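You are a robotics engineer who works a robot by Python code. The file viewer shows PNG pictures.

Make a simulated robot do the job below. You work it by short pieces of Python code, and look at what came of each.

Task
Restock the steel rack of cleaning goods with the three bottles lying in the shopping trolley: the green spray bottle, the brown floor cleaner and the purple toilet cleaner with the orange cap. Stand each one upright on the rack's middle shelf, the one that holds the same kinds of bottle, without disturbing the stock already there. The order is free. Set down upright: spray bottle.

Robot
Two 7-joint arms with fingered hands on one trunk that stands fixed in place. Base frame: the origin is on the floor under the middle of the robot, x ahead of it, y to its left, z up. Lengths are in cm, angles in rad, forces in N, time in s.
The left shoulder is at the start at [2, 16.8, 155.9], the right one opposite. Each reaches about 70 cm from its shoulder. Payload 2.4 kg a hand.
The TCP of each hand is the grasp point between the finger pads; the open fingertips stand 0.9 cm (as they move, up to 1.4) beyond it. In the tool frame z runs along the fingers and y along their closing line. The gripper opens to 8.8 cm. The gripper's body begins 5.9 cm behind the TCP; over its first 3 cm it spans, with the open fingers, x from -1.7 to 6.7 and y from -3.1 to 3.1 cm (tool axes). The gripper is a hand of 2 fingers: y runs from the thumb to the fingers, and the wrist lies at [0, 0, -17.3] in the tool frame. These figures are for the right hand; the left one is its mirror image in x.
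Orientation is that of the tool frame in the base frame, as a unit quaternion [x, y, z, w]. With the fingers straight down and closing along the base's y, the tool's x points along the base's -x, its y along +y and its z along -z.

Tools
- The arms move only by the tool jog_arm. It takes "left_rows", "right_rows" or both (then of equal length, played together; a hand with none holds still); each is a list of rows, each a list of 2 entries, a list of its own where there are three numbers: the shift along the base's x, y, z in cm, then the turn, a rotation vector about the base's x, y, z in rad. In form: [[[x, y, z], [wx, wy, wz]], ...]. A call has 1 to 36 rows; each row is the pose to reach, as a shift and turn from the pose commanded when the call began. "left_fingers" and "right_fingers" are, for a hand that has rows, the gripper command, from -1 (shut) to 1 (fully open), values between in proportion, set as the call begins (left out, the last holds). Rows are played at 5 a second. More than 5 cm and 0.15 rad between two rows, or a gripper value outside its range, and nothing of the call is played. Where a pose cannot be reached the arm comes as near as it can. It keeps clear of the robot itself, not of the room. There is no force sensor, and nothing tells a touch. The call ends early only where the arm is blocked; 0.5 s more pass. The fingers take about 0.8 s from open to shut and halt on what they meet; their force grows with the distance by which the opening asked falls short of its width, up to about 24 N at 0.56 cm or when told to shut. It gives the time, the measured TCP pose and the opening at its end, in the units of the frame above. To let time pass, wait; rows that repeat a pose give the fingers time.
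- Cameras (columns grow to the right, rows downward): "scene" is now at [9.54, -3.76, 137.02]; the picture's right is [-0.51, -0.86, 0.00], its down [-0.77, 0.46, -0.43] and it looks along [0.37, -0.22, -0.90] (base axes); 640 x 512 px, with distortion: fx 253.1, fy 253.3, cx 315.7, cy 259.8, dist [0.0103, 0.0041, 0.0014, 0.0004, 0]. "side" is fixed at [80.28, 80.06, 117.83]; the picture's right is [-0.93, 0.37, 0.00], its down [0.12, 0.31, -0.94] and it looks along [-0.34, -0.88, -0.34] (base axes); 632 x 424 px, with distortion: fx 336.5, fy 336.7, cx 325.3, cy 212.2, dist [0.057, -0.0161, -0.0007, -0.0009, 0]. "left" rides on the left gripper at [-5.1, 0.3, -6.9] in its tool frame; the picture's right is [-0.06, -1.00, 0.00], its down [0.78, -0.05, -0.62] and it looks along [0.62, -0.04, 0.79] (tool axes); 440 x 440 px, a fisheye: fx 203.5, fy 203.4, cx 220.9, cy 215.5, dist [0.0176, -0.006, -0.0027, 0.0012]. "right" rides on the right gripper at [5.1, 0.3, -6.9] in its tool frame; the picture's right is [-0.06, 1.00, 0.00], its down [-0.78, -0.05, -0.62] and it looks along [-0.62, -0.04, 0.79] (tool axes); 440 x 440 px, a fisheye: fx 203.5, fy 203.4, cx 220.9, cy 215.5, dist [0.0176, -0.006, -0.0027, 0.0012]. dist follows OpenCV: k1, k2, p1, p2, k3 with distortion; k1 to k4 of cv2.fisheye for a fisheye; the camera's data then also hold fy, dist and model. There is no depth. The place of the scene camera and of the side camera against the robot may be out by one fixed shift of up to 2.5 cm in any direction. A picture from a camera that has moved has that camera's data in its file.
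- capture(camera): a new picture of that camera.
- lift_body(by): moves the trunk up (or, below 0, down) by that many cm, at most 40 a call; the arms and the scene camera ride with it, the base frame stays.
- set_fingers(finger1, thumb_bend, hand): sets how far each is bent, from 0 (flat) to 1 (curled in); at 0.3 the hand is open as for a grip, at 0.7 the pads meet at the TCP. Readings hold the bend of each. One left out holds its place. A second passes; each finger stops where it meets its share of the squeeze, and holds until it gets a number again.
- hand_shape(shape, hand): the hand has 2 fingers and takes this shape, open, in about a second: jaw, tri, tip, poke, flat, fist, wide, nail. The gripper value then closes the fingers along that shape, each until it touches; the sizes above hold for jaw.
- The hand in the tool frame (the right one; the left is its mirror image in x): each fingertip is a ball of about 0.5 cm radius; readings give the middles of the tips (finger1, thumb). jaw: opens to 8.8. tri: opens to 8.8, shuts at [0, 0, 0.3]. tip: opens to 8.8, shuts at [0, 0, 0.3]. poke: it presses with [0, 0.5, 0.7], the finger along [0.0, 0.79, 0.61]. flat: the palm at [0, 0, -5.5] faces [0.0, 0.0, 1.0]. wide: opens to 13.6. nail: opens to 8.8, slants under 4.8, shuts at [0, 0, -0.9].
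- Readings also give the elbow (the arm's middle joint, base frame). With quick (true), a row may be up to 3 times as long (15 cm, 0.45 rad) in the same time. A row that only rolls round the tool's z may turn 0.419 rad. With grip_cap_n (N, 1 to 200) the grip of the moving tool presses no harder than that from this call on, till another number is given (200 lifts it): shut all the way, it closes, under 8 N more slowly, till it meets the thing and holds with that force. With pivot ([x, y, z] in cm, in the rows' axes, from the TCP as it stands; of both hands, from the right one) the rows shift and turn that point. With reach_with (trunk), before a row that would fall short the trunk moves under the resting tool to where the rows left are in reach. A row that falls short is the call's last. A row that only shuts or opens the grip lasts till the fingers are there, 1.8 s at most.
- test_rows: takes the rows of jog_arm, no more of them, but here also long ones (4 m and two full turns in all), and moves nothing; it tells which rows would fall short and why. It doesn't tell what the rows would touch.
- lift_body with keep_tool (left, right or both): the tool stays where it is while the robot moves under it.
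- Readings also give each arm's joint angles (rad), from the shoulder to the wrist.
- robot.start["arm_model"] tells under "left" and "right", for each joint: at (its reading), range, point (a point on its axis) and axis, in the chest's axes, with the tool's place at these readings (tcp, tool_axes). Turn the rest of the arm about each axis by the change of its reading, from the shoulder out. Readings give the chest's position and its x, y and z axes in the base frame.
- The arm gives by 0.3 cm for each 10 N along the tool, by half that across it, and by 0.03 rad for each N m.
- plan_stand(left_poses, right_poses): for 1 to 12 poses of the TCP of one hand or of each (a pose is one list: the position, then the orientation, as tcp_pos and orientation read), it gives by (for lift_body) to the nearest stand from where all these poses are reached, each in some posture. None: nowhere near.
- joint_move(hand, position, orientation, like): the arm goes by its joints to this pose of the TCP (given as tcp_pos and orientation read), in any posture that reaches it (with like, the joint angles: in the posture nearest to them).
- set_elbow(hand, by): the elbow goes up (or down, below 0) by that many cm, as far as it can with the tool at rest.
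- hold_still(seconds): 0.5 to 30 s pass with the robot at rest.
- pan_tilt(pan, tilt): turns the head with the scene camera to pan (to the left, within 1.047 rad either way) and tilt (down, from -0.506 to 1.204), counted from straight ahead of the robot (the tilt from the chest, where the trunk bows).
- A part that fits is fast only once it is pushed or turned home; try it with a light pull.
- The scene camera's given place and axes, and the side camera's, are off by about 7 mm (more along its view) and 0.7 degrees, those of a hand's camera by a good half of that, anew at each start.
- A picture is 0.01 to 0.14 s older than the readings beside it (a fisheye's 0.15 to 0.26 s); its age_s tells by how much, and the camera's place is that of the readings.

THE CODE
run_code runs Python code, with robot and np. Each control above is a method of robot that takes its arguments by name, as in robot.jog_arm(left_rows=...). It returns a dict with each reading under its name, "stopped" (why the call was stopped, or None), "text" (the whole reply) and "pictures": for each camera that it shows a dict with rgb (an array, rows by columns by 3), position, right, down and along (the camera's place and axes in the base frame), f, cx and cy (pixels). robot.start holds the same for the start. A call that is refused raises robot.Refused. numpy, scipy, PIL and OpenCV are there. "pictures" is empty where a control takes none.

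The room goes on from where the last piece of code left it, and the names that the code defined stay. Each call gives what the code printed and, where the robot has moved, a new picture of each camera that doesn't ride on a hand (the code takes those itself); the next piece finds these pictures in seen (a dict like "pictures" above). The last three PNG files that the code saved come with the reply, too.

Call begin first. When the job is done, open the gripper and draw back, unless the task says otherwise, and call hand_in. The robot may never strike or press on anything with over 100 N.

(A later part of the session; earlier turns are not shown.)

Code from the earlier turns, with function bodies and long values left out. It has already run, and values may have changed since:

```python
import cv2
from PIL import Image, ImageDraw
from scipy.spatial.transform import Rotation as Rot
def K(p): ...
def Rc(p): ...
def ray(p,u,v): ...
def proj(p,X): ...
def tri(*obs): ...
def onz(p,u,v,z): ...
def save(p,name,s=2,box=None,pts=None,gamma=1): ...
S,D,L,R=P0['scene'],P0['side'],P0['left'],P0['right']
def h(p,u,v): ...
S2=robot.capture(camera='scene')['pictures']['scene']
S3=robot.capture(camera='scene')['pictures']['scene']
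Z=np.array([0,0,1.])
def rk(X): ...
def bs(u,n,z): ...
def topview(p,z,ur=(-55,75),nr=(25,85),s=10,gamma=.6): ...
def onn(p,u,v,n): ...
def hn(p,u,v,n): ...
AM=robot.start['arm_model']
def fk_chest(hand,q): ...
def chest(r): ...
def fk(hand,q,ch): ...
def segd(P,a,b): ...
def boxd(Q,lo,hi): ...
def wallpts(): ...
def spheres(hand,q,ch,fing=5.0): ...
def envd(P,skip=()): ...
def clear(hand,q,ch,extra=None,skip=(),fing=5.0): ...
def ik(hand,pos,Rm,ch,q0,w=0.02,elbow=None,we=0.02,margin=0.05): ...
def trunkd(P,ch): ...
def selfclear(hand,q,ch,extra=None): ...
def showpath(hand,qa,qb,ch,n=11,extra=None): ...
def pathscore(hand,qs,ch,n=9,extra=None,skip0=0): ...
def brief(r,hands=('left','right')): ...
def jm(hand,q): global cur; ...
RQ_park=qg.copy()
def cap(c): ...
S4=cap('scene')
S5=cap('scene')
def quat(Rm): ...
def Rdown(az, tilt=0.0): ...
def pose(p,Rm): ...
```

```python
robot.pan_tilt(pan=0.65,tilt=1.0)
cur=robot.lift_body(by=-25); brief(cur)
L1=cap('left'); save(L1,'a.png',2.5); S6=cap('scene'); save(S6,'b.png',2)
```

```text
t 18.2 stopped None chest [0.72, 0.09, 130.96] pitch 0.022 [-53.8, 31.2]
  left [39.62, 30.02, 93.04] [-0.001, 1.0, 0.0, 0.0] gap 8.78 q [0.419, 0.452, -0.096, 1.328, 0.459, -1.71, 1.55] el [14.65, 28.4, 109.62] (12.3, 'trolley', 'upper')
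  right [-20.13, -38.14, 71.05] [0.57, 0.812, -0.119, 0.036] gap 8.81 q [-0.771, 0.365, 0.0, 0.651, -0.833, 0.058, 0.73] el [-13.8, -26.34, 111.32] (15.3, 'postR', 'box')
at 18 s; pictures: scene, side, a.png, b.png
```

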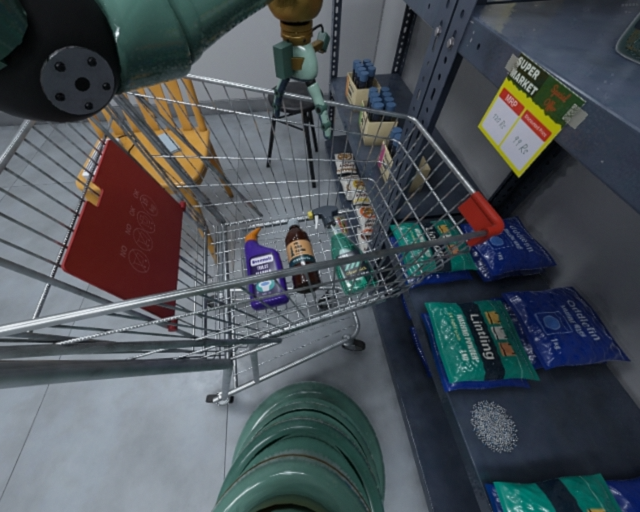

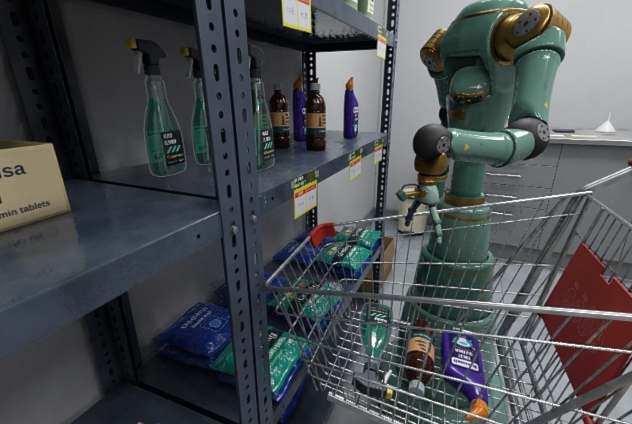

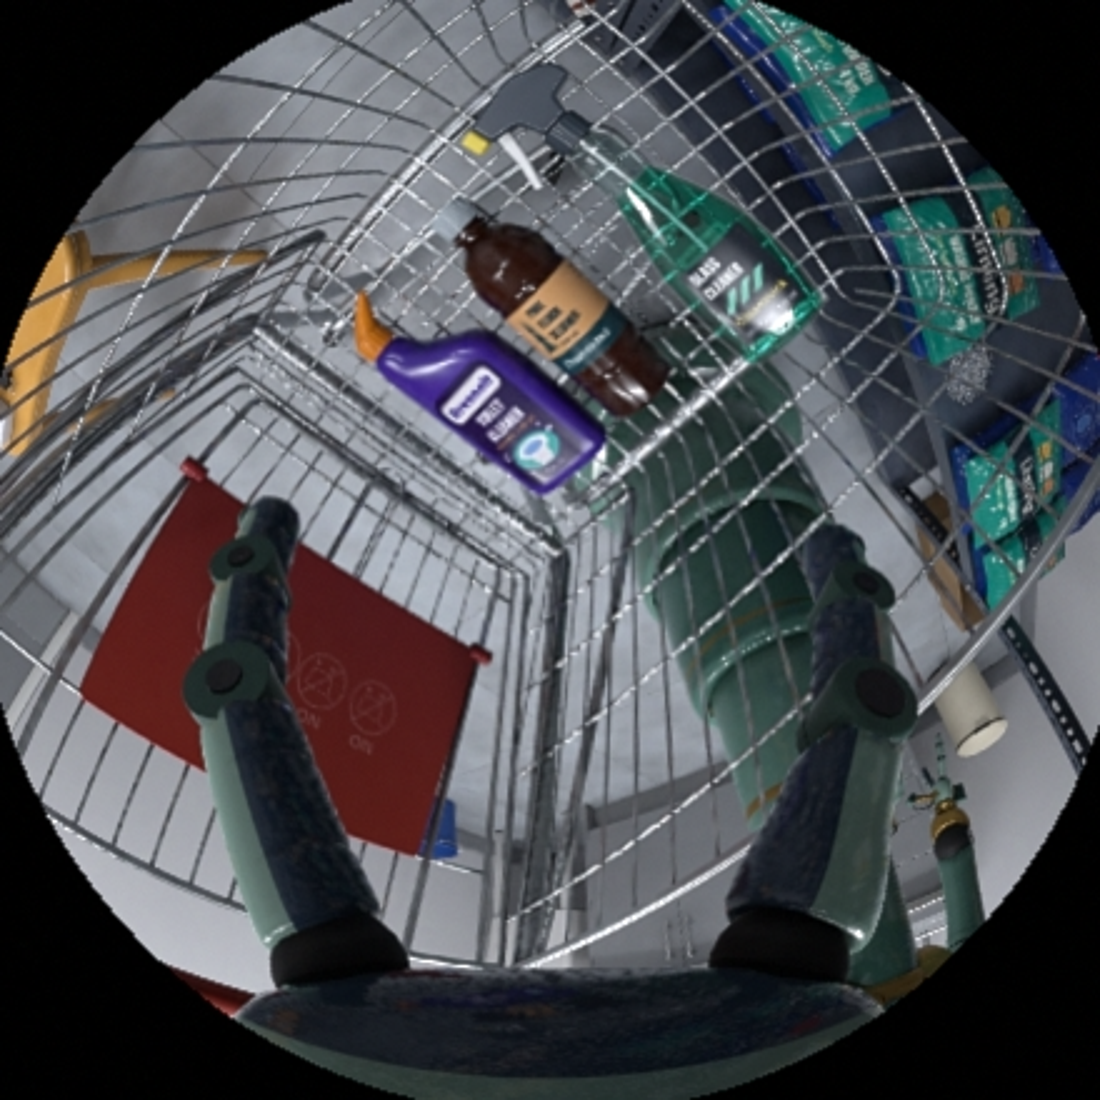

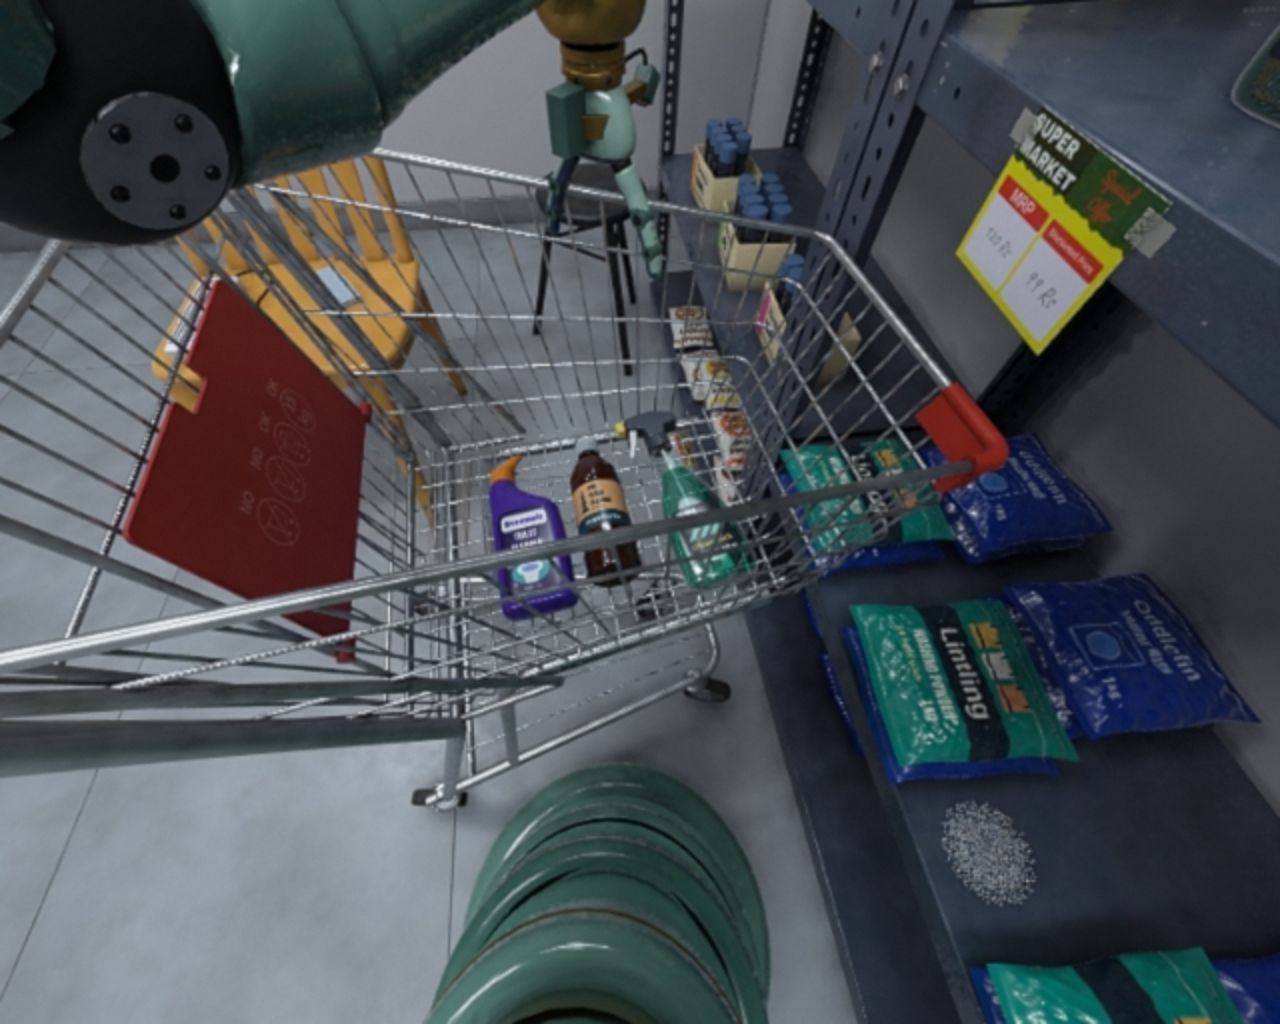

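```python
def h25(p,u,v): return (p,u/2.5-.3,v/2.5-.3)
print('purple tip',tri(h25(L1,362,293),h(L,343,207),h(S6,522,456),h(S2,560,541),h(R,696,177)))
print('purple logo',tri(h25(L1,536,449),h(L,435,290),h(S6,528,573),h(S2,571,639)))
print('purple word',tri(h25(L1,470,395),h(L,399,256),h(S6,522,522),h(S2,563,597)))
print('nozzle',tri(h25(L1,475,143),h(L,405,132),h(S6,620,430),h(S2,638,522),h(D,778,787)))
print('spray logo',tri(h25(L1,745,290),h(L,537,203),h(S2,704,617)))
print('brown cap',tri(h25(L1,453,218),h(L,396,170),h(S6,587,444),h(D,833,775)))
def topxy(p,z,xr,yr,s=20,gamma=.8):
    xs=np.arange(xr[1],xr[0],-1/s); ys=np.arange(yr[1],yr[0],-1/s)
    yy,xx=np.meshgrid(ys,xs); X=np.stack([xx,yy,np.full_like(xx,z)],-1)
    q=np.nan_to_num(proj(p,X.reshape(-1,3)),nan=-10).reshape(xx.shape+(2,)).astype(np.float32)
    a=cv2.remap(p['rgb'],q[...,0],q[...,1],cv2.INTER_CUBIC); a=(255*(a/255.)**gamma).astype(np.uint8)
    im=Image.fromarray(a); d=ImageDraw.Draw(im)
    for y in range(int(np.ceil(yr[0]/5))*5,yr[1],5):
        x=(yr[1]-y)*s; d.line([x,0,x,im.height],fill=(255,255,0)); d.text((x+2,2),'y%d'%y,fill='red')
    for x in range(int(np.ceil(xr[0]/5))*5,xr[1],5):
        y=(xr[1]-x)*s; d.line([0,y,im.width,y],fill=(255,255,0)); d.text((2,y+2),'x%d'%x,fill='red')
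    return im
topxy(L1,59.5,(12,62),(5,58)).save('a.png')
save(S3,'b.png',6,box=(0,190,160,330),gamma=.7); save(S2,'c.png',6,box=(270,0,370,150),gamma=.7)
```

```text
purple tip (array([36.69, 45.6 , 58.44]), [0.23, 0.15, 0.51, 0.13, 0.61])
purple logo (array([23.79, 30.46, 61.07]), [0.14, 0.12, 0.35, 0.33])
purple word (array([28.57, 36.44, 60.21]), [0.33, 0.35, 0.2, 0.25])
nozzle (array([48.55, 36.21, 59.9 ]), [0.31, 0.2, 0.58, 0.64, 0.76])
spray logo (array([39.66, 16.25, 63.38]), [0.31, 0.21, 0.12])
brown cap (array([42.92, 37.32, 60.86]), [0.11, 0.18, 0.6, 0.6])
at 18 s; pictures: a.png, b.png, c.png
```

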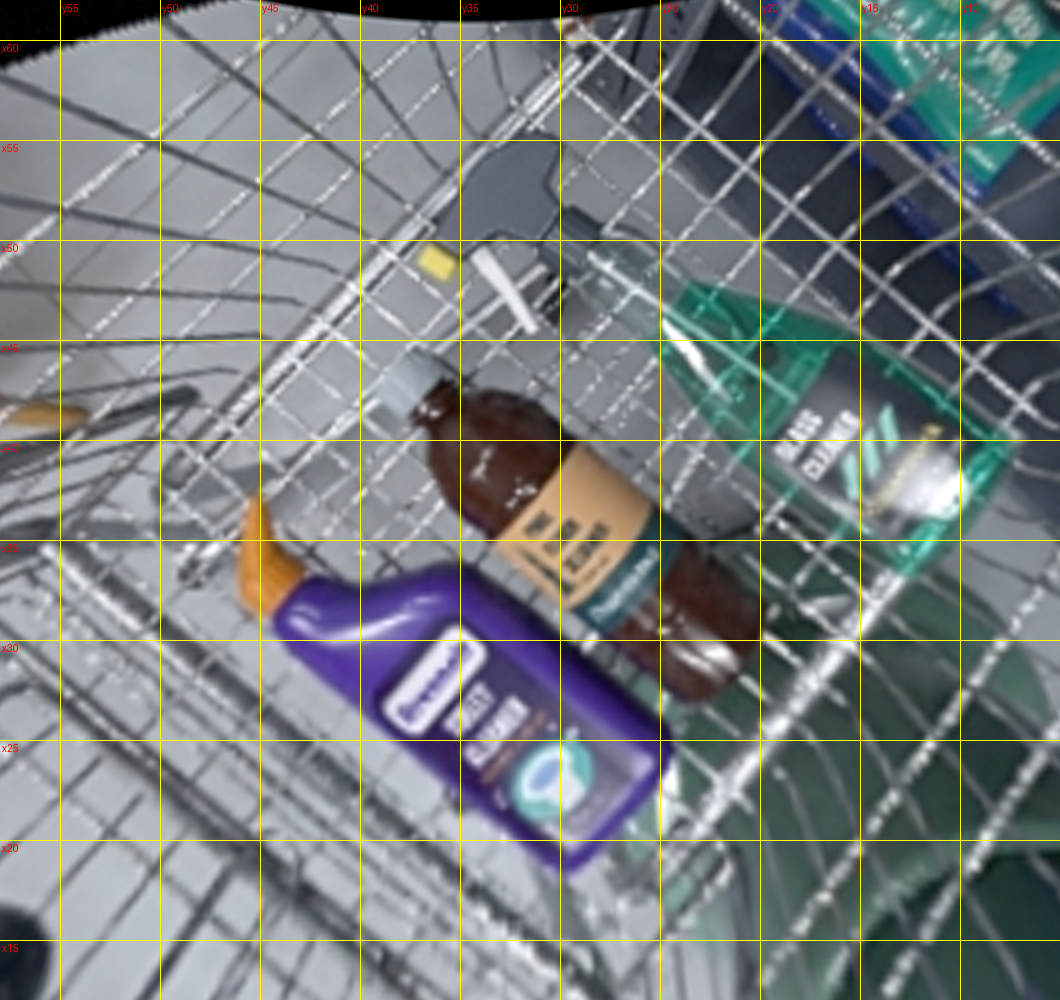

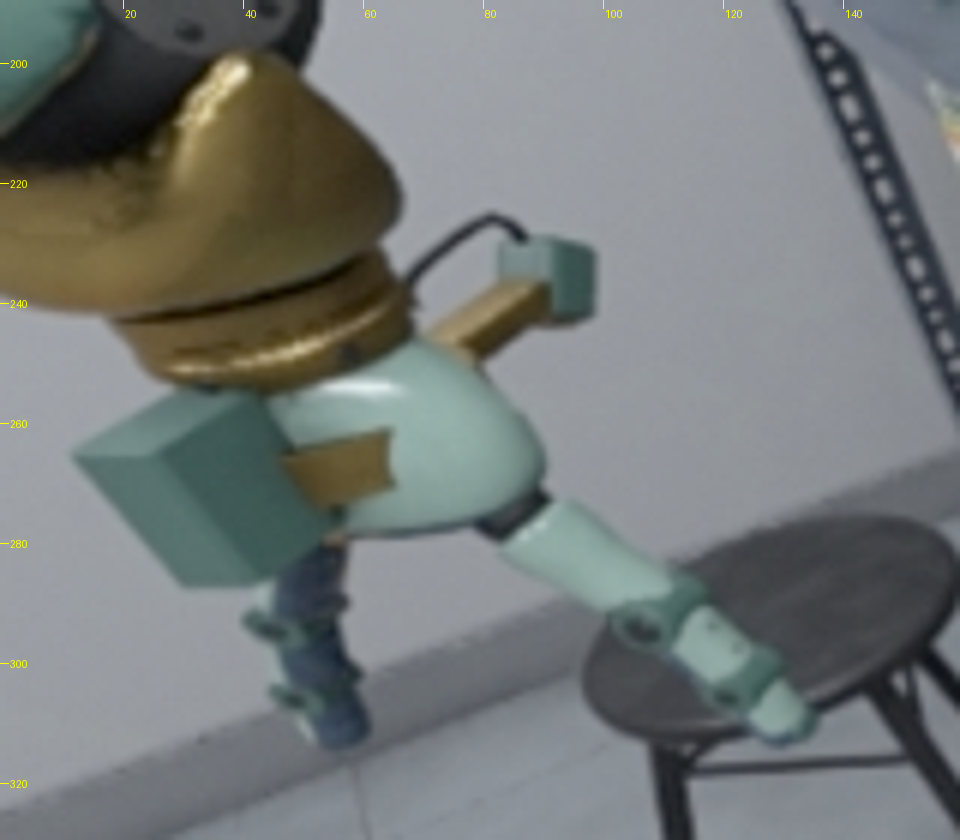

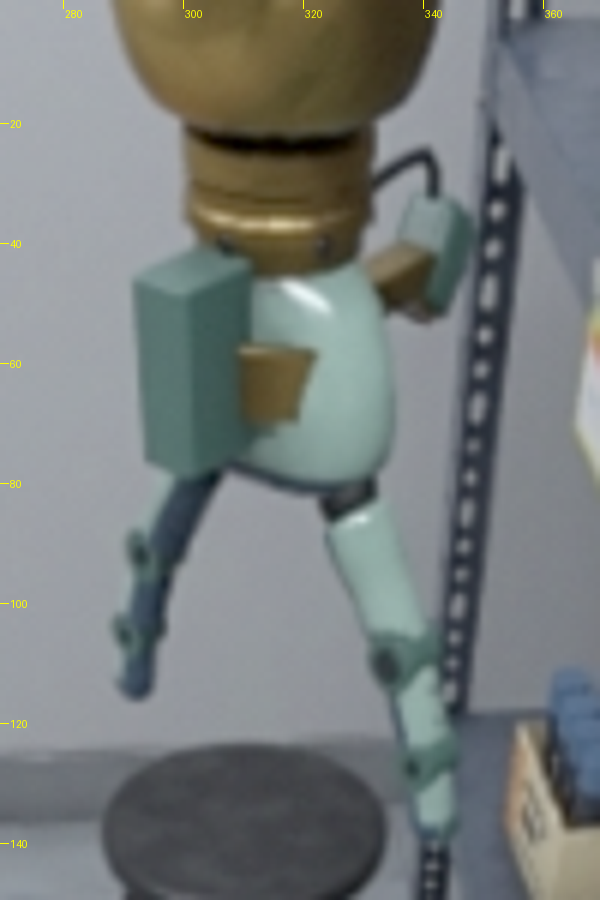

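```python
T0=np.array([39.75,30.2,117.96]); R0=Rot.from_quat([0,1,0,0]).as_matrix()
for nm,o in dict(topnear=[(S3,25.5,265.5),(S2,300.5,48)],topleft=[(S3,12,265),(S2,292,47)],botnear=[(S3,41,287),(S2,301,79)],tipR=[(S3,131,310),(S2,342,137)],tipL=[(S3,56,310),(S2,292,113)],cam=[(S3,92,236),(S2,343,41),(D,414,43)]).items():
    X,e=tri(*o); print(nm,R0.T@(X-T0),e)
def spheres(hand,q,ch,fing=5.0):
    p,a,t,Rm=fk(hand,q,ch); P=[];r=[];nm=[]
    def add(x,rr,n): P.append(x);r.append(rr);nm.append(n)
    for s in np.linspace(0,1,9): add(p[1]*(1-s)+p[3]*s,5.5-0.7*s,'upper')
    for s in np.linspace(0.12,1,8): add(p[3]*(1-s)+p[5]*s,4.6-0.6*s,'fore')
    m=-1 if hand=='left' else 1
    for x,rr,n in [([0,0,-13],3.5,'hand'),([0,0,-8],3.1,'hand'),([5.6*m,0,-7.6],1.6,'cam'),([-4.6*m,0,-6.5],1.8,'box'),([-4.6*m,0,-8.5],1.8,'box'),([0,fing,0],.9,'f'),([0,-fing,0],.9,'f'),([0,fing*.9,-3],1.2,'f'),([0,-fing*.9,-3],1.2,'f')]:
        add(t+Rm@np.array(x),rr,n)
    return np.array(P),np.array(r),nm
def chz(z,pitch=0.02): return np.array([0.7,0.1,z]),Rot.from_rotvec([0,pitch,0]).as_matrix()
def Rg(az,tilt=0,roll=0):
    a=np.array([np.cos(np.radians(az)),np.sin(np.radians(az)),0]); return Rot.from_rotvec(a*np.radians(roll)).as_matrix()@Rdown(az,tilt)
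ql=np.array(cur['left_joint angles'])
def sols(hand,p,Rm,ch,q0,els):
    out=[]
    for e in els:
        q,err=ik(hand,np.array(p,float),Rm,ch,q0,w=0.002,elbow=ch[0]+np.array(e),we=0.01)
        out.append((q,err))
    return out
for nm,p,az in [('brown',[35.2,28.2,60],50),('spray',[41.7,19,61],57),('purp',[26.3,32.5,59],51)]:
  for tilt,roll in [(0,0),(10,0),(0,-15),(10,-15),(15,-25)]:
    Rm=Rg(az,tilt,roll); o=[]
    for z in (115,111,107,103,99):
        c=chz(z); (q,err),=sols('left',p,Rm,c,ql,[[25,25,10]])
        o.append(f"{z}:"+(f"{clear('left',q,c)[0]} {clear('left',q,c)[2]} q4={q[3]:.2f}" if err<0.2 else f'x{err:.1f}'))
    print(nm,tilt,roll,Rm[:,2],o)
```

```text
topnear [ 2.82  0.78 -8.16] [0.01, 0.01]
topleft [ 2.42  2.62 -7.86] [0.1, 0.1]
botnear [ 2.73  1.06 -5.  ] [0.11, 0.11]
tipR [-1.27 -3.37  2.93] [0.18, 0.18]
tipL [-1.56  7.54  3.08] [0.15, 0.15]
cam [-7.01  1.71 -6.4 ] [0.19, 0.09, 0.24]
brown 0 0 [ 0.  0. -1.] ['115:0.6 upper q4=0.58', '111:-3.2 fore q4=0.97', '107:-4.3 fore q4=1.21', '103:-4.5 fore q4=1.40', '99:-3.4 fore q4=1.54']
brown 10 0 [ 0.11  0.13 -0.98] ['115:-1.5 fore q4=0.82', '111:-4.2 fore q4=1.12', '107:-4.6 fore q4=1.34', '103:-3.8 fore q4=1.52', '99:-4.7 upper q4=1.66']
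brown 0 -15 [ 0.2  -0.17 -0.97] ['115:-0.7 upper q4=0.74', '111:-2.2 upper q4=1.07', '107:-3.2 upper q4=1.30', '103:-3.8 fore q4=1.48', '99:-3.3 fore q4=1.63']
brown 10 -15 [ 0.31 -0.03 -0.95] ['115:0.8 upper q4=0.93', '111:1.0 upper q4=1.21', '107:-1.1 upper q4=1.43', '103:-4.6 upper q4=1.60', '99:-5.1 upper q4=1.74']
brown 15 -25 [ 0.48 -0.06 -0.88] ['115:1.7 upper q4=0.97', '111:-0.7 upper q4=1.25', '107:-3.0 upper q4=1.47', '103:-5.2 upper q4=1.65', '99:-5.4 upper q4=1.80']
spray 0 0 [ 0.  0. -1.] ['115:x1.4', '111:-1.2 upper q4=0.59', '107:-3.7 upper q4=0.94', '103:-4.5 upper q4=1.15', '99:-5.0 upper q4=1.31']
spray 10 0 [ 0.09  0.15 -0.98] ['115:x0.6', '111:-3.8 upper q4=0.78', '107:-4.0 upper q4=1.06', '103:-4.8 upper q4=1.25', '99:-4.9 upper q4=1.40']
spray 0 -15 [ 0.22 -0.14 -0.97] ['115:1.7 upper q4=0.46', '111:-1.5 upper q4=0.91', '107:-3.2 upper q4=1.16', '103:-5.0 upper q4=1.35', '99:-5.3 upper q4=1.50']
spray 10 -15 [ 0.31  0.01 -0.95] ['115:-1.7 upper q4=0.69', '111:-3.3 upper q4=1.03', '107:-5.2 upper q4=1.26', '103:-4.9 upper q4=1.44', '99:-4.5 upper q4=1.58']
spray 15 -25 [ 0.48 -0.01 -0.88] ['115:-3.3 upper q4=0.82', '111:-5.0 upper q4=1.14', '107:-4.7 upper q4=1.36', '103:-4.7 upper q4=1.54', '99:-4.8 upper q4=1.69']
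purp 0 0 [ 0.  0. -1.] ['115:-4.1 fore q4=1.00', '111:-4.0 fore q4=1.27', '107:-4.0 fore q4=1.48', '103:-4.7 upper q4=1.65', '99:-4.7 upper q4=1.80']
purp 10 0 [ 0.11  0.13 -0.98] ['115:0.4 fore q4=1.13', '111:-3.8 fore q4=1.38', '107:-4.4 upper q4=1.59', '103:-5.2 upper q4=1.76', '99:-5.1 upper q4=1.90']
purp 0 -15 [ 0.2  -0.16 -0.97] ['115:-3.6 upper q4=1.01', '111:-4.5 upper q4=1.29', '107:-3.9 fore q4=1.50', '103:-4.7 fore q4=1.67', '99:-4.9 upper q4=1.82']
purp 10 -15 [ 0.31 -0.03 -0.95] ['115:-4.0 fore q4=1.14', '111:-4.2 fore q4=1.40', '107:-4.4 upper q4=1.60', '103:-4.4 fore q4=1.78', '99:-4.9 upper q4=1.93']
purp 15 -25 [ 0.48 -0.06 -0.88] ['115:-4.2 fore q4=1.13', '111:-3.8 fore q4=1.39', '107:-4.5 upper q4=1.60', '103:-5.4 upper q4=1.79', '99:-4.6 upper q4=1.94']
at 18 s; pictures: none, as the robot has not moved
```

```python
def swivel_family(hand,p,Rm,ch,qseed,n=14,step=0.15):
    q,err=ik(hand,np.array(p,float),Rm,ch,qseed,w=0.001)
    if err>0.15: return [],err
    rg=np.array(AM[hand]['range']); out=[q]
    def jac(q):
        pp,a,t,R_=fk(hand,q,ch); return np.vstack([np.cross(a,t-pp).T,20*a.T]),np.r_[p-t,20*Rot.from_matrix(Rm@R_.T).as_rotvec()]
    for sg in (1,-1):
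        qq=q.copy(); prev=None
        for i in range(n):
            J,e=jac(qq); v=np.linalg.svd(J)[2][-1]
            v=v*(sg*np.sign(v[2]) if prev is None else np.sign(v@prev)); prev=v; qq=qq+step*v
            for k in range(3):
                J,e=jac(qq); qq=qq+np.linalg.pinv(J,1e-4)@e
            if (qq<rg[:,0]+.04).any() or (qq>rg[:,1]-.04).any(): break
            out.append(qq.copy()) if sg>0 else out.insert(0,qq.copy())
    return out,err
def bestpost(hand,p,Rm,ch,qseed,extra=None,**k):
    fam,err=swivel_family(hand,p,Rm,ch,qseed,n=22,step=.2)
    if not fam: return None,err
    cs=[clear(hand,q,ch,extra,**k) for q in fam]; i=int(np.argmax([c[0] for c in cs])); return fam[i],cs[i]
qs=np.array([0.9,0.9,-1.0,0.8,1.0,-0.5,1.0])
for nm,p,az in [('brown',[35.2,28.2,60],50),('spray',[41.7,19,61],57),('purp',[26.3,32.5,59],51)]:
  for tilt,roll in [(0,0),(10,0),(0,-15),(10,-15)]:
    Rm=Rg(az,tilt,roll); print(nm,tilt,roll)
    for z in (118,115,112,109,106):
        c=chz(z); q,cl=bestpost('left',np.array(p),Rm,c,qs)
        if q is not None: print('   ',z,cl,q,fk('left',q,c)[0][3])
```

```text
brown 0 0
    115 (6.5, 'trolley', 'upper') [ 0.95  0.41 -2.43  0.58  2.35 -0.51  2.42] [21.41 25.97 98.17]
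    112 (7.7, 'trolley', 'upper') [ 1.13  0.52 -2.5   0.9   2.13 -0.44  2.67] [22.99 28.69 99.24]
    109 (6.6, 'trolley', 'upper') [ 1.22  0.63 -2.42  1.1   1.84 -0.49  2.9 ] [22.84 31.25 98.95]
    106 (2.1, 'trolley', 'upper') [ 0.88  0.86 -1.59  1.26  1.25 -0.91  2.96] [17.17 35.44 93.21]
brown 10 0
    118 (3.0, 'trolley', 'fore') [ 0.62  0.14  0.67  0.13 -0.56 -0.59  2.24] [18.97 22.17 97.34]
    115 (4.0, 'trolley', 'upper') [ 0.61  0.57 -1.34  0.82  0.9  -0.75  2.94] [16.34 29.   95.33]
    112 (1.3, 'trolley', 'upper') [ 0.47  0.64 -0.99  1.06  0.69 -0.96  2.91] [13.65 30.93 91.89]
    109 (-0.9, 'trolley', 'upper') [ 0.39  0.68 -0.82  1.24  0.63 -1.1   2.9 ] [12.06 32.15 88.94]
    106 (-2.2, 'trolley', 'upper') [ 0.37  0.74 -0.77  1.39  0.64 -1.21  2.92] [11.35 33.47 86.68]
brown 0 -15
    115 (7.4, 'trolley', 'upper') [ 0.92  0.56 -2.32  0.74  2.76 -0.27  1.91] [19.91 29.42 98.78]
    112 (7.9, 'trolley', 'upper') [ 1.11  0.63 -2.49  1.    2.72 -0.17  2.03] [21.41 31.38 99.59]
    109 (6.8, 'trolley', 'upper') [ 1.23  0.72 -2.5   1.2   2.19 -0.15  2.53] [21.52 33.31 99.53]
    106 (5.0, 'trolley', 'upper') [ 1.33  0.81 -2.49  1.35  1.75 -0.2   2.92] [20.88 35.16 98.97]
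brown 10 -15
    118 (6.1, 'trolley', 'fore') [ 0.81  0.44 -2.38  0.59  2.77 -0.08  1.99] [18.88 26.48 98.91]
    115 (4.3, 'trolley', 'upper') [ 0.54  0.68 -1.35  0.93  0.96 -0.44  2.96] [14.08 31.74 95.74]
    112 (1.3, 'trolley', 'upper') [ 0.35  0.73 -0.93  1.15  0.78 -0.66  2.89] [10.81 33.17 92.17]
    109 (-0.6, 'trolley', 'upper') [ 0.28  0.79 -0.81  1.32  0.73 -0.78  2.91] [ 9.43 34.54 89.82]
    106 (-2.3, 'trolley', 'upper') [ 0.22  0.83 -0.69  1.47  0.72 -0.9   2.92] [ 8.3  35.5  87.35]
spray 0 0
    112 (3.0, 'trolley', 'f') [ 1.04  0.18 -2.44  0.43  2.31 -0.7   2.72] [24.05 19.76 96.15]
    109 (0.8, 'trolley', 'upper') [ 0.79  0.4  -1.19  0.79  1.01 -1.09  2.95] [20.96 24.94 91.16]
    106 (-2.5, 'trolley', 'upper') [ 0.66  0.42 -0.84  1.    0.76 -1.31  2.94] [19.08 25.85 86.78]
spray 10 0
    109 (-3.3, 'trolley', 'upper') [ 0.56  0.28 -0.67  0.93  0.38 -1.24  2.95] [17.62 22.68 87.45]
    106 (-3.8, 'trolley', 'fore') [ 0.5  -0.31  0.55  1.11 -0.61 -1.29  2.26] [16.55  9.95 83.96]
spray 0 -15
    115 (3.7, 'trolley', 'f') [ 0.96  0.22 -2.52  0.46  2.75 -0.36  2.36] [22.54 21.12 97.54]
    112 (3.1, 'trolley', 'upper') [ 0.77  0.49 -1.43  0.83  1.22 -0.65  2.95] [19.6  27.09 93.91]
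    109 (-0.8, 'trolley', 'upper') [ 0.55  0.51 -0.88  1.05  0.85 -0.94  2.92] [16.35 27.98 88.73]
    106 (-3.3, 'trolley', 'upper') [ 0.48  0.51 -0.7   1.22  0.75 -1.1   2.92] [15.01 28.48 85.14]
spray 10 -15
    115 (0.4, 'trolley', 'fore') [ 1.   -0.18  2.41  0.69 -1.39 -0.31  1.52] [23.44 13.66 98.34]
    112 (-2.5, 'trolley', 'upper') [ 0.43  0.33 -0.62  0.96  0.41 -0.89  2.94] [14.63 23.96 88.96]
    109 (-3.8, 'trolley', 'fore') [ 0.36 -0.24  0.51  1.16 -0.27 -1.08  2.2 ] [13.52 11.54 84.87]
    106 (-3.9, 'trolley', 'fore') [ 0.26  0.05  0.01  1.31  0.05 -1.25  2.56] [11.45 18.14 80.51]
purp 0 0
    118 (3.3, 'trolley', 'f') [ 0.82  0.54 -2.48  0.71  2.5  -0.27  2.27] [18.   29.21 99.77]
    115 (3.3, 'trolley', 'f') [ 0.98  0.66 -2.51  1.    1.97 -0.22  2.76] [ 19.27  32.   100.4 ]
    112 (3.3, 'trolley', 'f') [ 0.63  0.93 -1.6   1.21  1.19 -0.64  2.94] [12.68 36.77 96.96]
    109 (1.6, 'trolley', 'upper') [ 0.51  1.02 -1.35  1.38  1.08 -0.79  2.96] [10.44 38.4  94.86]
    106 (-1.3, 'trolley', 'upper') [ 0.38  1.09 -1.12  1.53  1.03 -0.92  2.96] [ 8.54 39.5  92.62]
purp 10 0
    118 (2.8, 'trolley', 'upper') [ 0.28  0.65 -1.03  0.88  0.7  -0.63  2.9 ] [ 9.59 31.26 96.29]
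    115 (1.6, 'trolley', 'upper') [ 0.18  0.74 -0.87  1.13  0.62 -0.78  2.93] [ 7.42 33.44 94.24]
    112 (-0.8, 'trolley', 'upper') [ 0.09  0.8  -0.74  1.33  0.59 -0.9   2.94] [ 5.73 34.91 92.14]
    109 (-3.1, 'trolley', 'upper') [ 0.02  0.86 -0.63  1.49  0.58 -1.01  2.94] [ 4.47 36.1  90.1 ]
    106 (-3.6, 'trolley', 'fore') [-0.03 -0.05  0.56  1.63 -0.08 -1.4   1.9 ] [ 3.33 16.83 78.87]
purp 0 -15
    118 (3.1, 'trolley', 'f') [ 0.59  0.71 -1.89  0.72  2.68 -0.23  1.63] [13.46 32.31 98.82]
    115 (3.1, 'trolley', 'f') [ 0.79  0.82 -2.16  1.02  2.79 -0.1   1.66] [15.03 35.04 99.58]
    112 (3.1, 'trolley', 'f') [ 0.98  0.9  -2.35  1.23  2.7  -0.02  1.82] [16.13 36.65 99.88]
    109 (2.7, 'trolley', 'upper') [ 0.77  1.1  -1.86  1.4   1.29 -0.27  2.95] [11.62 39.6  97.78]
    106 (-0.9, 'trolley', 'upper') [ 0.57  1.21 -1.51  1.54  1.19 -0.43  2.94] [ 8.77 41.   95.74]
purp 10 -15
    118 (3.1, 'trolley', 'f') [ 0.3   0.75 -1.26  0.89  0.94 -0.23  2.91] [ 8.97 33.21 97.51]
    115 (0.4, 'trolley', 'upper') [ 0.13  0.83 -0.95  1.14  0.76 -0.41  2.92] [ 6.02 35.23 95.49]
    112 (-2.5, 'trolley', 'upper') [-0.    0.89 -0.74  1.34  0.71 -0.54  2.92] [ 3.88 36.53 93.5 ]
    109 (-3.4, 'trolley', 'fore') [ 0.16 -0.22  1.04  1.51  0.05 -1.25  1.41] [ 7.39 13.08 82.6 ]
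    106 (-3.3, 'trolley', 'fore') [ 0.38 -0.34  1.33  1.65 -0.13 -1.36  1.18] [12.17 10.25 81.58]
at 18 s; pictures: none, as the robot has not moved
```

```python
ch=chest(cur); ql=np.array(cur['left_joint angles'])
fam,err=swivel_family('left',np.array([39,26,82.]),Rg(52),ch,qs,n=22,step=.25)
for q in fam: print(q,fk('left',q,ch)[0][3],clear('left',q,ch))
qt=min(fam,key=lambda q:abs(q[2]+2.1)); showpath('left',ql,qt,ch)
```

```text
[ 1.2   0.48 -2.45  0.88  2.1  -0.56  2.75] [ 24.41  27.6  119.68] (12.3, 'trolley', 'box')
[ 1.16  0.52 -2.29  0.88  1.93 -0.62  2.8 ] [ 23.69  28.37 119.07] (12.3, 'trolley', 'box')
[ 1.1   0.56 -2.13  0.88  1.77 -0.68  2.83] [ 22.88  29.03 118.32] (12.3, 'trolley', 'box')
[ 1.03  0.58 -1.95  0.88  1.62 -0.75  2.84] [ 22.03  29.52 117.48] (12.3, 'trolley', 'box')
[ 0.96  0.6  -1.77  0.88  1.49 -0.82  2.84] [ 21.15  29.83 116.55] (12.3, 'trolley', 'box')
[ 0.88  0.61 -1.58  0.88  1.36 -0.89  2.83] [ 20.27  29.95 115.56] (12.3, 'trolley', 'box')
[ 0.81  0.6  -1.4   0.88  1.23 -0.95  2.8 ] [ 19.41  29.86 114.54] (12.3, 'trolley', 'box')
[ 0.73  0.59 -1.21  0.88  1.1  -1.02  2.77] [ 18.59  29.56 113.5 ] (12.3, 'trolley', 'box')
[ 0.66  0.56 -1.02  0.88  0.98 -1.08  2.73] [ 17.83  29.04 112.46] (12.3, 'trolley', 'box')
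[ 0.6   0.52 -0.83  0.88  0.85 -1.14  2.68] [ 17.14  28.31 111.45] (12.3, 'trolley', 'box')
[ 0.54  0.46 -0.65  0.88  0.72 -1.19  2.62] [ 16.56  27.36 110.5 ] (12.3, 'trolley', 'box')
[ 0.5   0.4  -0.47  0.88  0.59 -1.24  2.55] [ 16.12  26.21 109.64] (12.3, 'trolley', 'box')
[ 0.47  0.34 -0.3   0.88  0.45 -1.28  2.48] [ 15.83  24.89 108.92] (12.3, 'trolley', 'box')
[ 0.45  0.26 -0.13  0.88  0.3  -1.31  2.4 ] [ 15.73  23.44 108.37] (12.0, 'trolley', 'upper')
[ 0.45  0.19  0.04  0.88  0.16 -1.32  2.32] [ 15.81  21.91 108.02] (11.6, 'trolley', 'upper')
[ 0.46  0.11  0.21  0.88  0.01 -1.33  2.24] [ 16.09  20.36 107.89] (11.5, 'trolley', 'upper')
[ 0.48  0.04  0.38  0.88 -0.13 -1.33  2.15] [ 16.55  18.85 107.98] (11.6, 'trolley', 'fore')
[ 0.51 -0.03  0.55  0.88 -0.28 -1.31  2.07] [ 17.18  17.44 108.3 ] (11.9, 'trolley', 'fore')
[ 0.56 -0.09  0.72  0.88 -0.42 -1.28  1.99] [ 17.94  16.18 108.81] (12.3, 'trolley', 'box')
[ 0.61 -0.14  0.89  0.88 -0.56 -1.24  1.92] [ 18.82  15.1  109.52] (12.3, 'trolley', 'box')
[ 0.67 -0.18  1.06  0.88 -0.7  -1.2   1.85] [ 19.77  14.25 110.37] (12.3, 'trolley', 'box')
[ 0.74 -0.21  1.24  0.88 -0.84 -1.14  1.79] [ 20.77  13.64 111.35] (12.3, 'trolley', 'box')
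[ 0.81 -0.23  1.42  0.88 -0.98 -1.08  1.74] [ 21.78  13.28 112.42] (12.3, 'trolley', 'box')
[ 0.89 -0.23  1.6   0.88 -1.11 -1.01  1.69] [ 22.78  13.18 113.55] (12.3, 'trolley', 'box')
[ 0.96 -0.22  1.77  0.88 -1.25 -0.94  1.65] [ 23.72  13.35 114.7 ] (12.3, 'trolley', 'box')
[ 1.03 -0.2   1.95  0.88 -1.39 -0.87  1.63] [ 24.6   13.76 115.83] (12.3, 'trolley', 'box')
[ 1.1  -0.17  2.12  0.88 -1.54 -0.79  1.62] [ 25.37  14.41 116.92] (12.3, 'trolley', 'box')
[ 1.15 -0.13  2.28  0.88 -1.7  -0.72  1.62] [ 26.01  15.25 117.91] (12.3, 'trolley', 'box')
[ 1.2  -0.08  2.44  0.88 -1.86 -0.64  1.65] [ 26.5   16.24 118.78] (12.3, 'trolley', 'box')
0.0 [ 14.27  28.31 109.55] [ 39.29  30.05 110.6 ] [39.31 30.05 93.29] (13.5, 'trolley', 'upper') 10.6
0.1 [ 15.66  28.07 110.26] [ 40.69  26.3  109.77] [41.24 25.38 92.49] (14.6, 'trolley', 'upper') 10.8
0.2 [ 16.91  27.87 111.02] [ 41.43  23.05 108.67] [42.06 21.26 91.46] (12.7, 'trolley', 'f') 10.9
0.3 [ 18.02  27.72 111.8 ] [ 41.63  20.46 107.33] [42.01 17.98 90.2 ] (10.0, 'trolley', 'f') 11.2
0.4 [ 19.02  27.64 112.62] [ 41.45  18.67 105.79] [41.4  15.75 88.73] (7.7, 'trolley', 'f') 11.4
0.5 [ 19.9   27.63 113.46] [ 41.03  17.77 104.17] [40.49 14.67 87.14] (6.0, 'trolley', 'f') 11.6
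0.6 [ 20.67  27.72 114.34] [ 40.49  17.78 102.57] [39.57 14.78 85.54] (5.5, 'trolley', 'f') 11.9
0.7 [ 21.35  27.91 115.26] [ 39.95  18.69 101.14] [38.84 16.06 84.07] (6.3, 'trolley', 'f') 12.2
0.8 [ 21.95  28.19 116.22] [ 39.5   20.44 100.03] [38.44 18.42 82.87] (7.4, 'trolley', 'box') 12.6
0.9 [ 22.45  28.56 117.24] [39.17 22.92 99.38] [38.49 21.78 82.12] (9.3, 'trolley', 'box') 12.9
1.0 [ 22.88  29.03 118.32] [38.99 26.01 99.31] [39. 26. 82.] (12.3, 'trolley', 'box') 13.3
at 18 s; pictures: none, as the robot has not moved
```

```python
def tcp(hand,r=None):
    r=r or cur; return np.array(r[hand+'_tcp_pos']),Rot.from_quat(r[hand+'_orientation']).as_matrix()
CMD={}
def mkrows(p0,R0_,wps,dl=2.5,da=0.08):
    rows=[];pa,Ra=p0,R0_
    for p,Rm in wps:
        p=np.array(p,float); Rm=Ra if Rm is None else Rm
        w=Rot.from_matrix(Rm@Ra.T).as_rotvec(); n=max(1,int(np.ceil(max(np.linalg.norm(p-pa)/dl,np.linalg.norm(w)/da))))
        for i in range(1,n+1):
            s=i/n; Ri=Rot.from_rotvec(w*s).as_matrix()@Ra
            rows.append([[float(x) for x in pa+(p-pa)*s-p0],[float(x) for x in Rot.from_matrix(Ri@R0_.T).as_rotvec()]])
        pa,Ra=p,Rm
    return rows
def go(hand,wps,dl=2.5,da=0.08,test=False,quiet=False,**kw):
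    global cur
    p0,R0_=tcp(hand); rows=mkrows(p0,R0_,wps,dl,da)
    if test: print(len(rows),robot.test_rows(**{hand+'_rows':rows})['text']); return
    assert len(rows)<=36,len(rows)
    cur=robot.jog_arm(**{hand+'_rows':rows},**kw)
    if not quiet or cur['stopped']: brief(cur,(hand,))
    p,Rm=tcp(hand); Rt=[w[1] for w in wps if w[1] is not None]; Rt=Rt[-1] if Rt else R0_
    print('   err',p-np.array(wps[-1][0]),Rot.from_matrix(Rm@Rt.T).as_rotvec()*57.3)
    return cur
cur=robot.set_elbow(hand='left',by=10); brief(cur,('left',)); print(cur['text'][:100])
go('left',[([39,26,82.],Rg(52))],test=True)
go('left',[([39,26,82.],Rg(52))])
L2=cap('left'); save(L2,'a.png',2.5)
```

```text
t 19.8 stopped None chest [0.68, 0.09, 130.77] pitch 0.022 [-53.8, 31.2]
  left [39.67, 30.1, 93.11] [-0.001, 1.0, 0.001, 0.0] gap 8.78 q [0.852, 0.909, -1.182, 1.326, 1.194, -1.26, 1.96] el [16.78, 36.63, 119.14] (14.1, 'trolley', 'f')
clock: 19.8
left_tcp_pos: [39.67, 30.1, 93.11]
left_orientation: [-0.001, 1.0, 0.001, 0.0]
left_fing
12 every row is in reach
left fingertips at the last pose, as now bent (base frame): [[35.1, 29.0, 81.6], [42.8, 22.9, 81.6]]
t 23.2 stopped None chest [0.69, 0.03, 130.91] pitch 0.022 [-53.8, 31.2]
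  left [38.93, 25.9, 81.9] [-0.436, 0.9, 0.001, 0.0] gap 8.78 q [0.693, 0.597, -1.138, 0.923, 1.044, -1.047, 2.779] el [18.25, 29.95, 112.97] (12.0, 'trolley', 'box')
   err [-0.07 -0.1  -0.1 ] [ 0.1   0.05 -0.3 ]
at 23 s; pictures: scene, side, a.png
```

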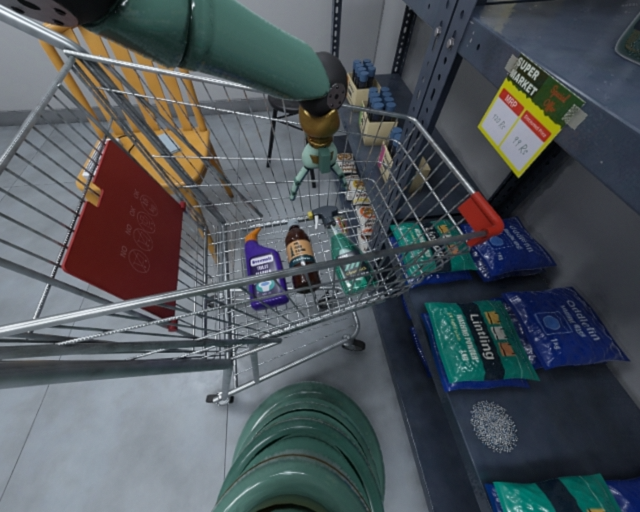

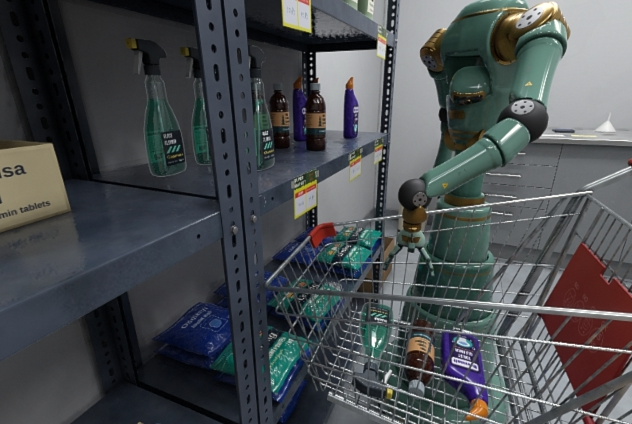

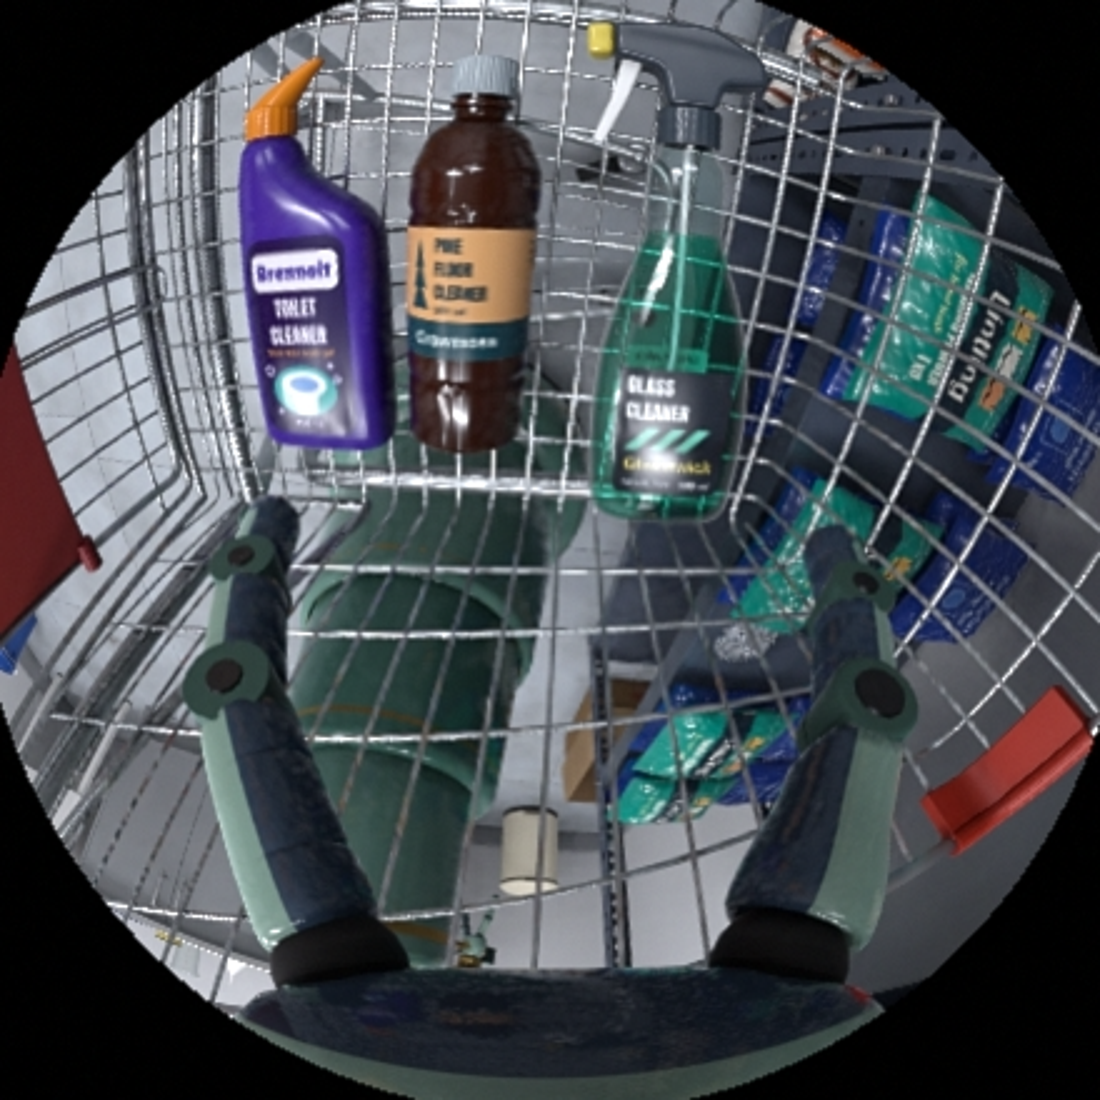

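```python
cur=robot.set_elbow(hand='left',by=4); brief(cur,('left',))
go('left',[([33,33,81.],Rg(52))]); robot.hold_still(seconds=.5); L3=cap('left'); save(L3,'a.png',2.5)
go('left',[([43,21,82.],Rg(52))]); robot.hold_still(seconds=.5); L4=cap('left'); save(L4,'b.png',2.5)
```

```text
t 24.5 stopped None chest [0.71, 0.03, 130.86] pitch 0.022 [-53.8, 31.2]
  left [38.98, 25.88, 81.91] [-0.435, 0.9, 0.0, 0.0] gap 8.78 q [0.984, 0.62, -1.817, 0.927, 1.487, -0.801, 2.878] el [21.44, 30.1, 117.0] (11.9, 'trolley', 'box')
t 25.9 stopped None chest [0.68, 0.07, 130.86] pitch 0.022 [-53.8, 31.2]
  left [32.92, 33.09, 81.17] [-0.44, 0.898, 0.001, -0.002] gap 8.78 q [0.894, 0.862, -1.801, 1.086, 1.466, -0.695, 2.81] el [17.23, 35.7, 117.93] (13.2, 'trolley', 'cam')
   err [-0.08  0.09  0.17] [0.   0.26 0.21]
t 28.2 stopped None chest [0.75, -0.17, 130.84] pitch 0.022 [-53.8, 31.2]
  left [43.27, 21.09, 81.85] [-0.439, 0.898, -0.002, 0.002] gap 8.78 q [0.967, 0.342, -1.721, 0.546, 1.546, -0.874, 2.74] el [23.73, 23.53, 115.24] (10.3, 'trolley', 'box')
   err [ 0.27  0.09 -0.15] [-0.11 -0.31  0.1 ]
at 29 s; pictures: scene, side, a.png, b.png
```

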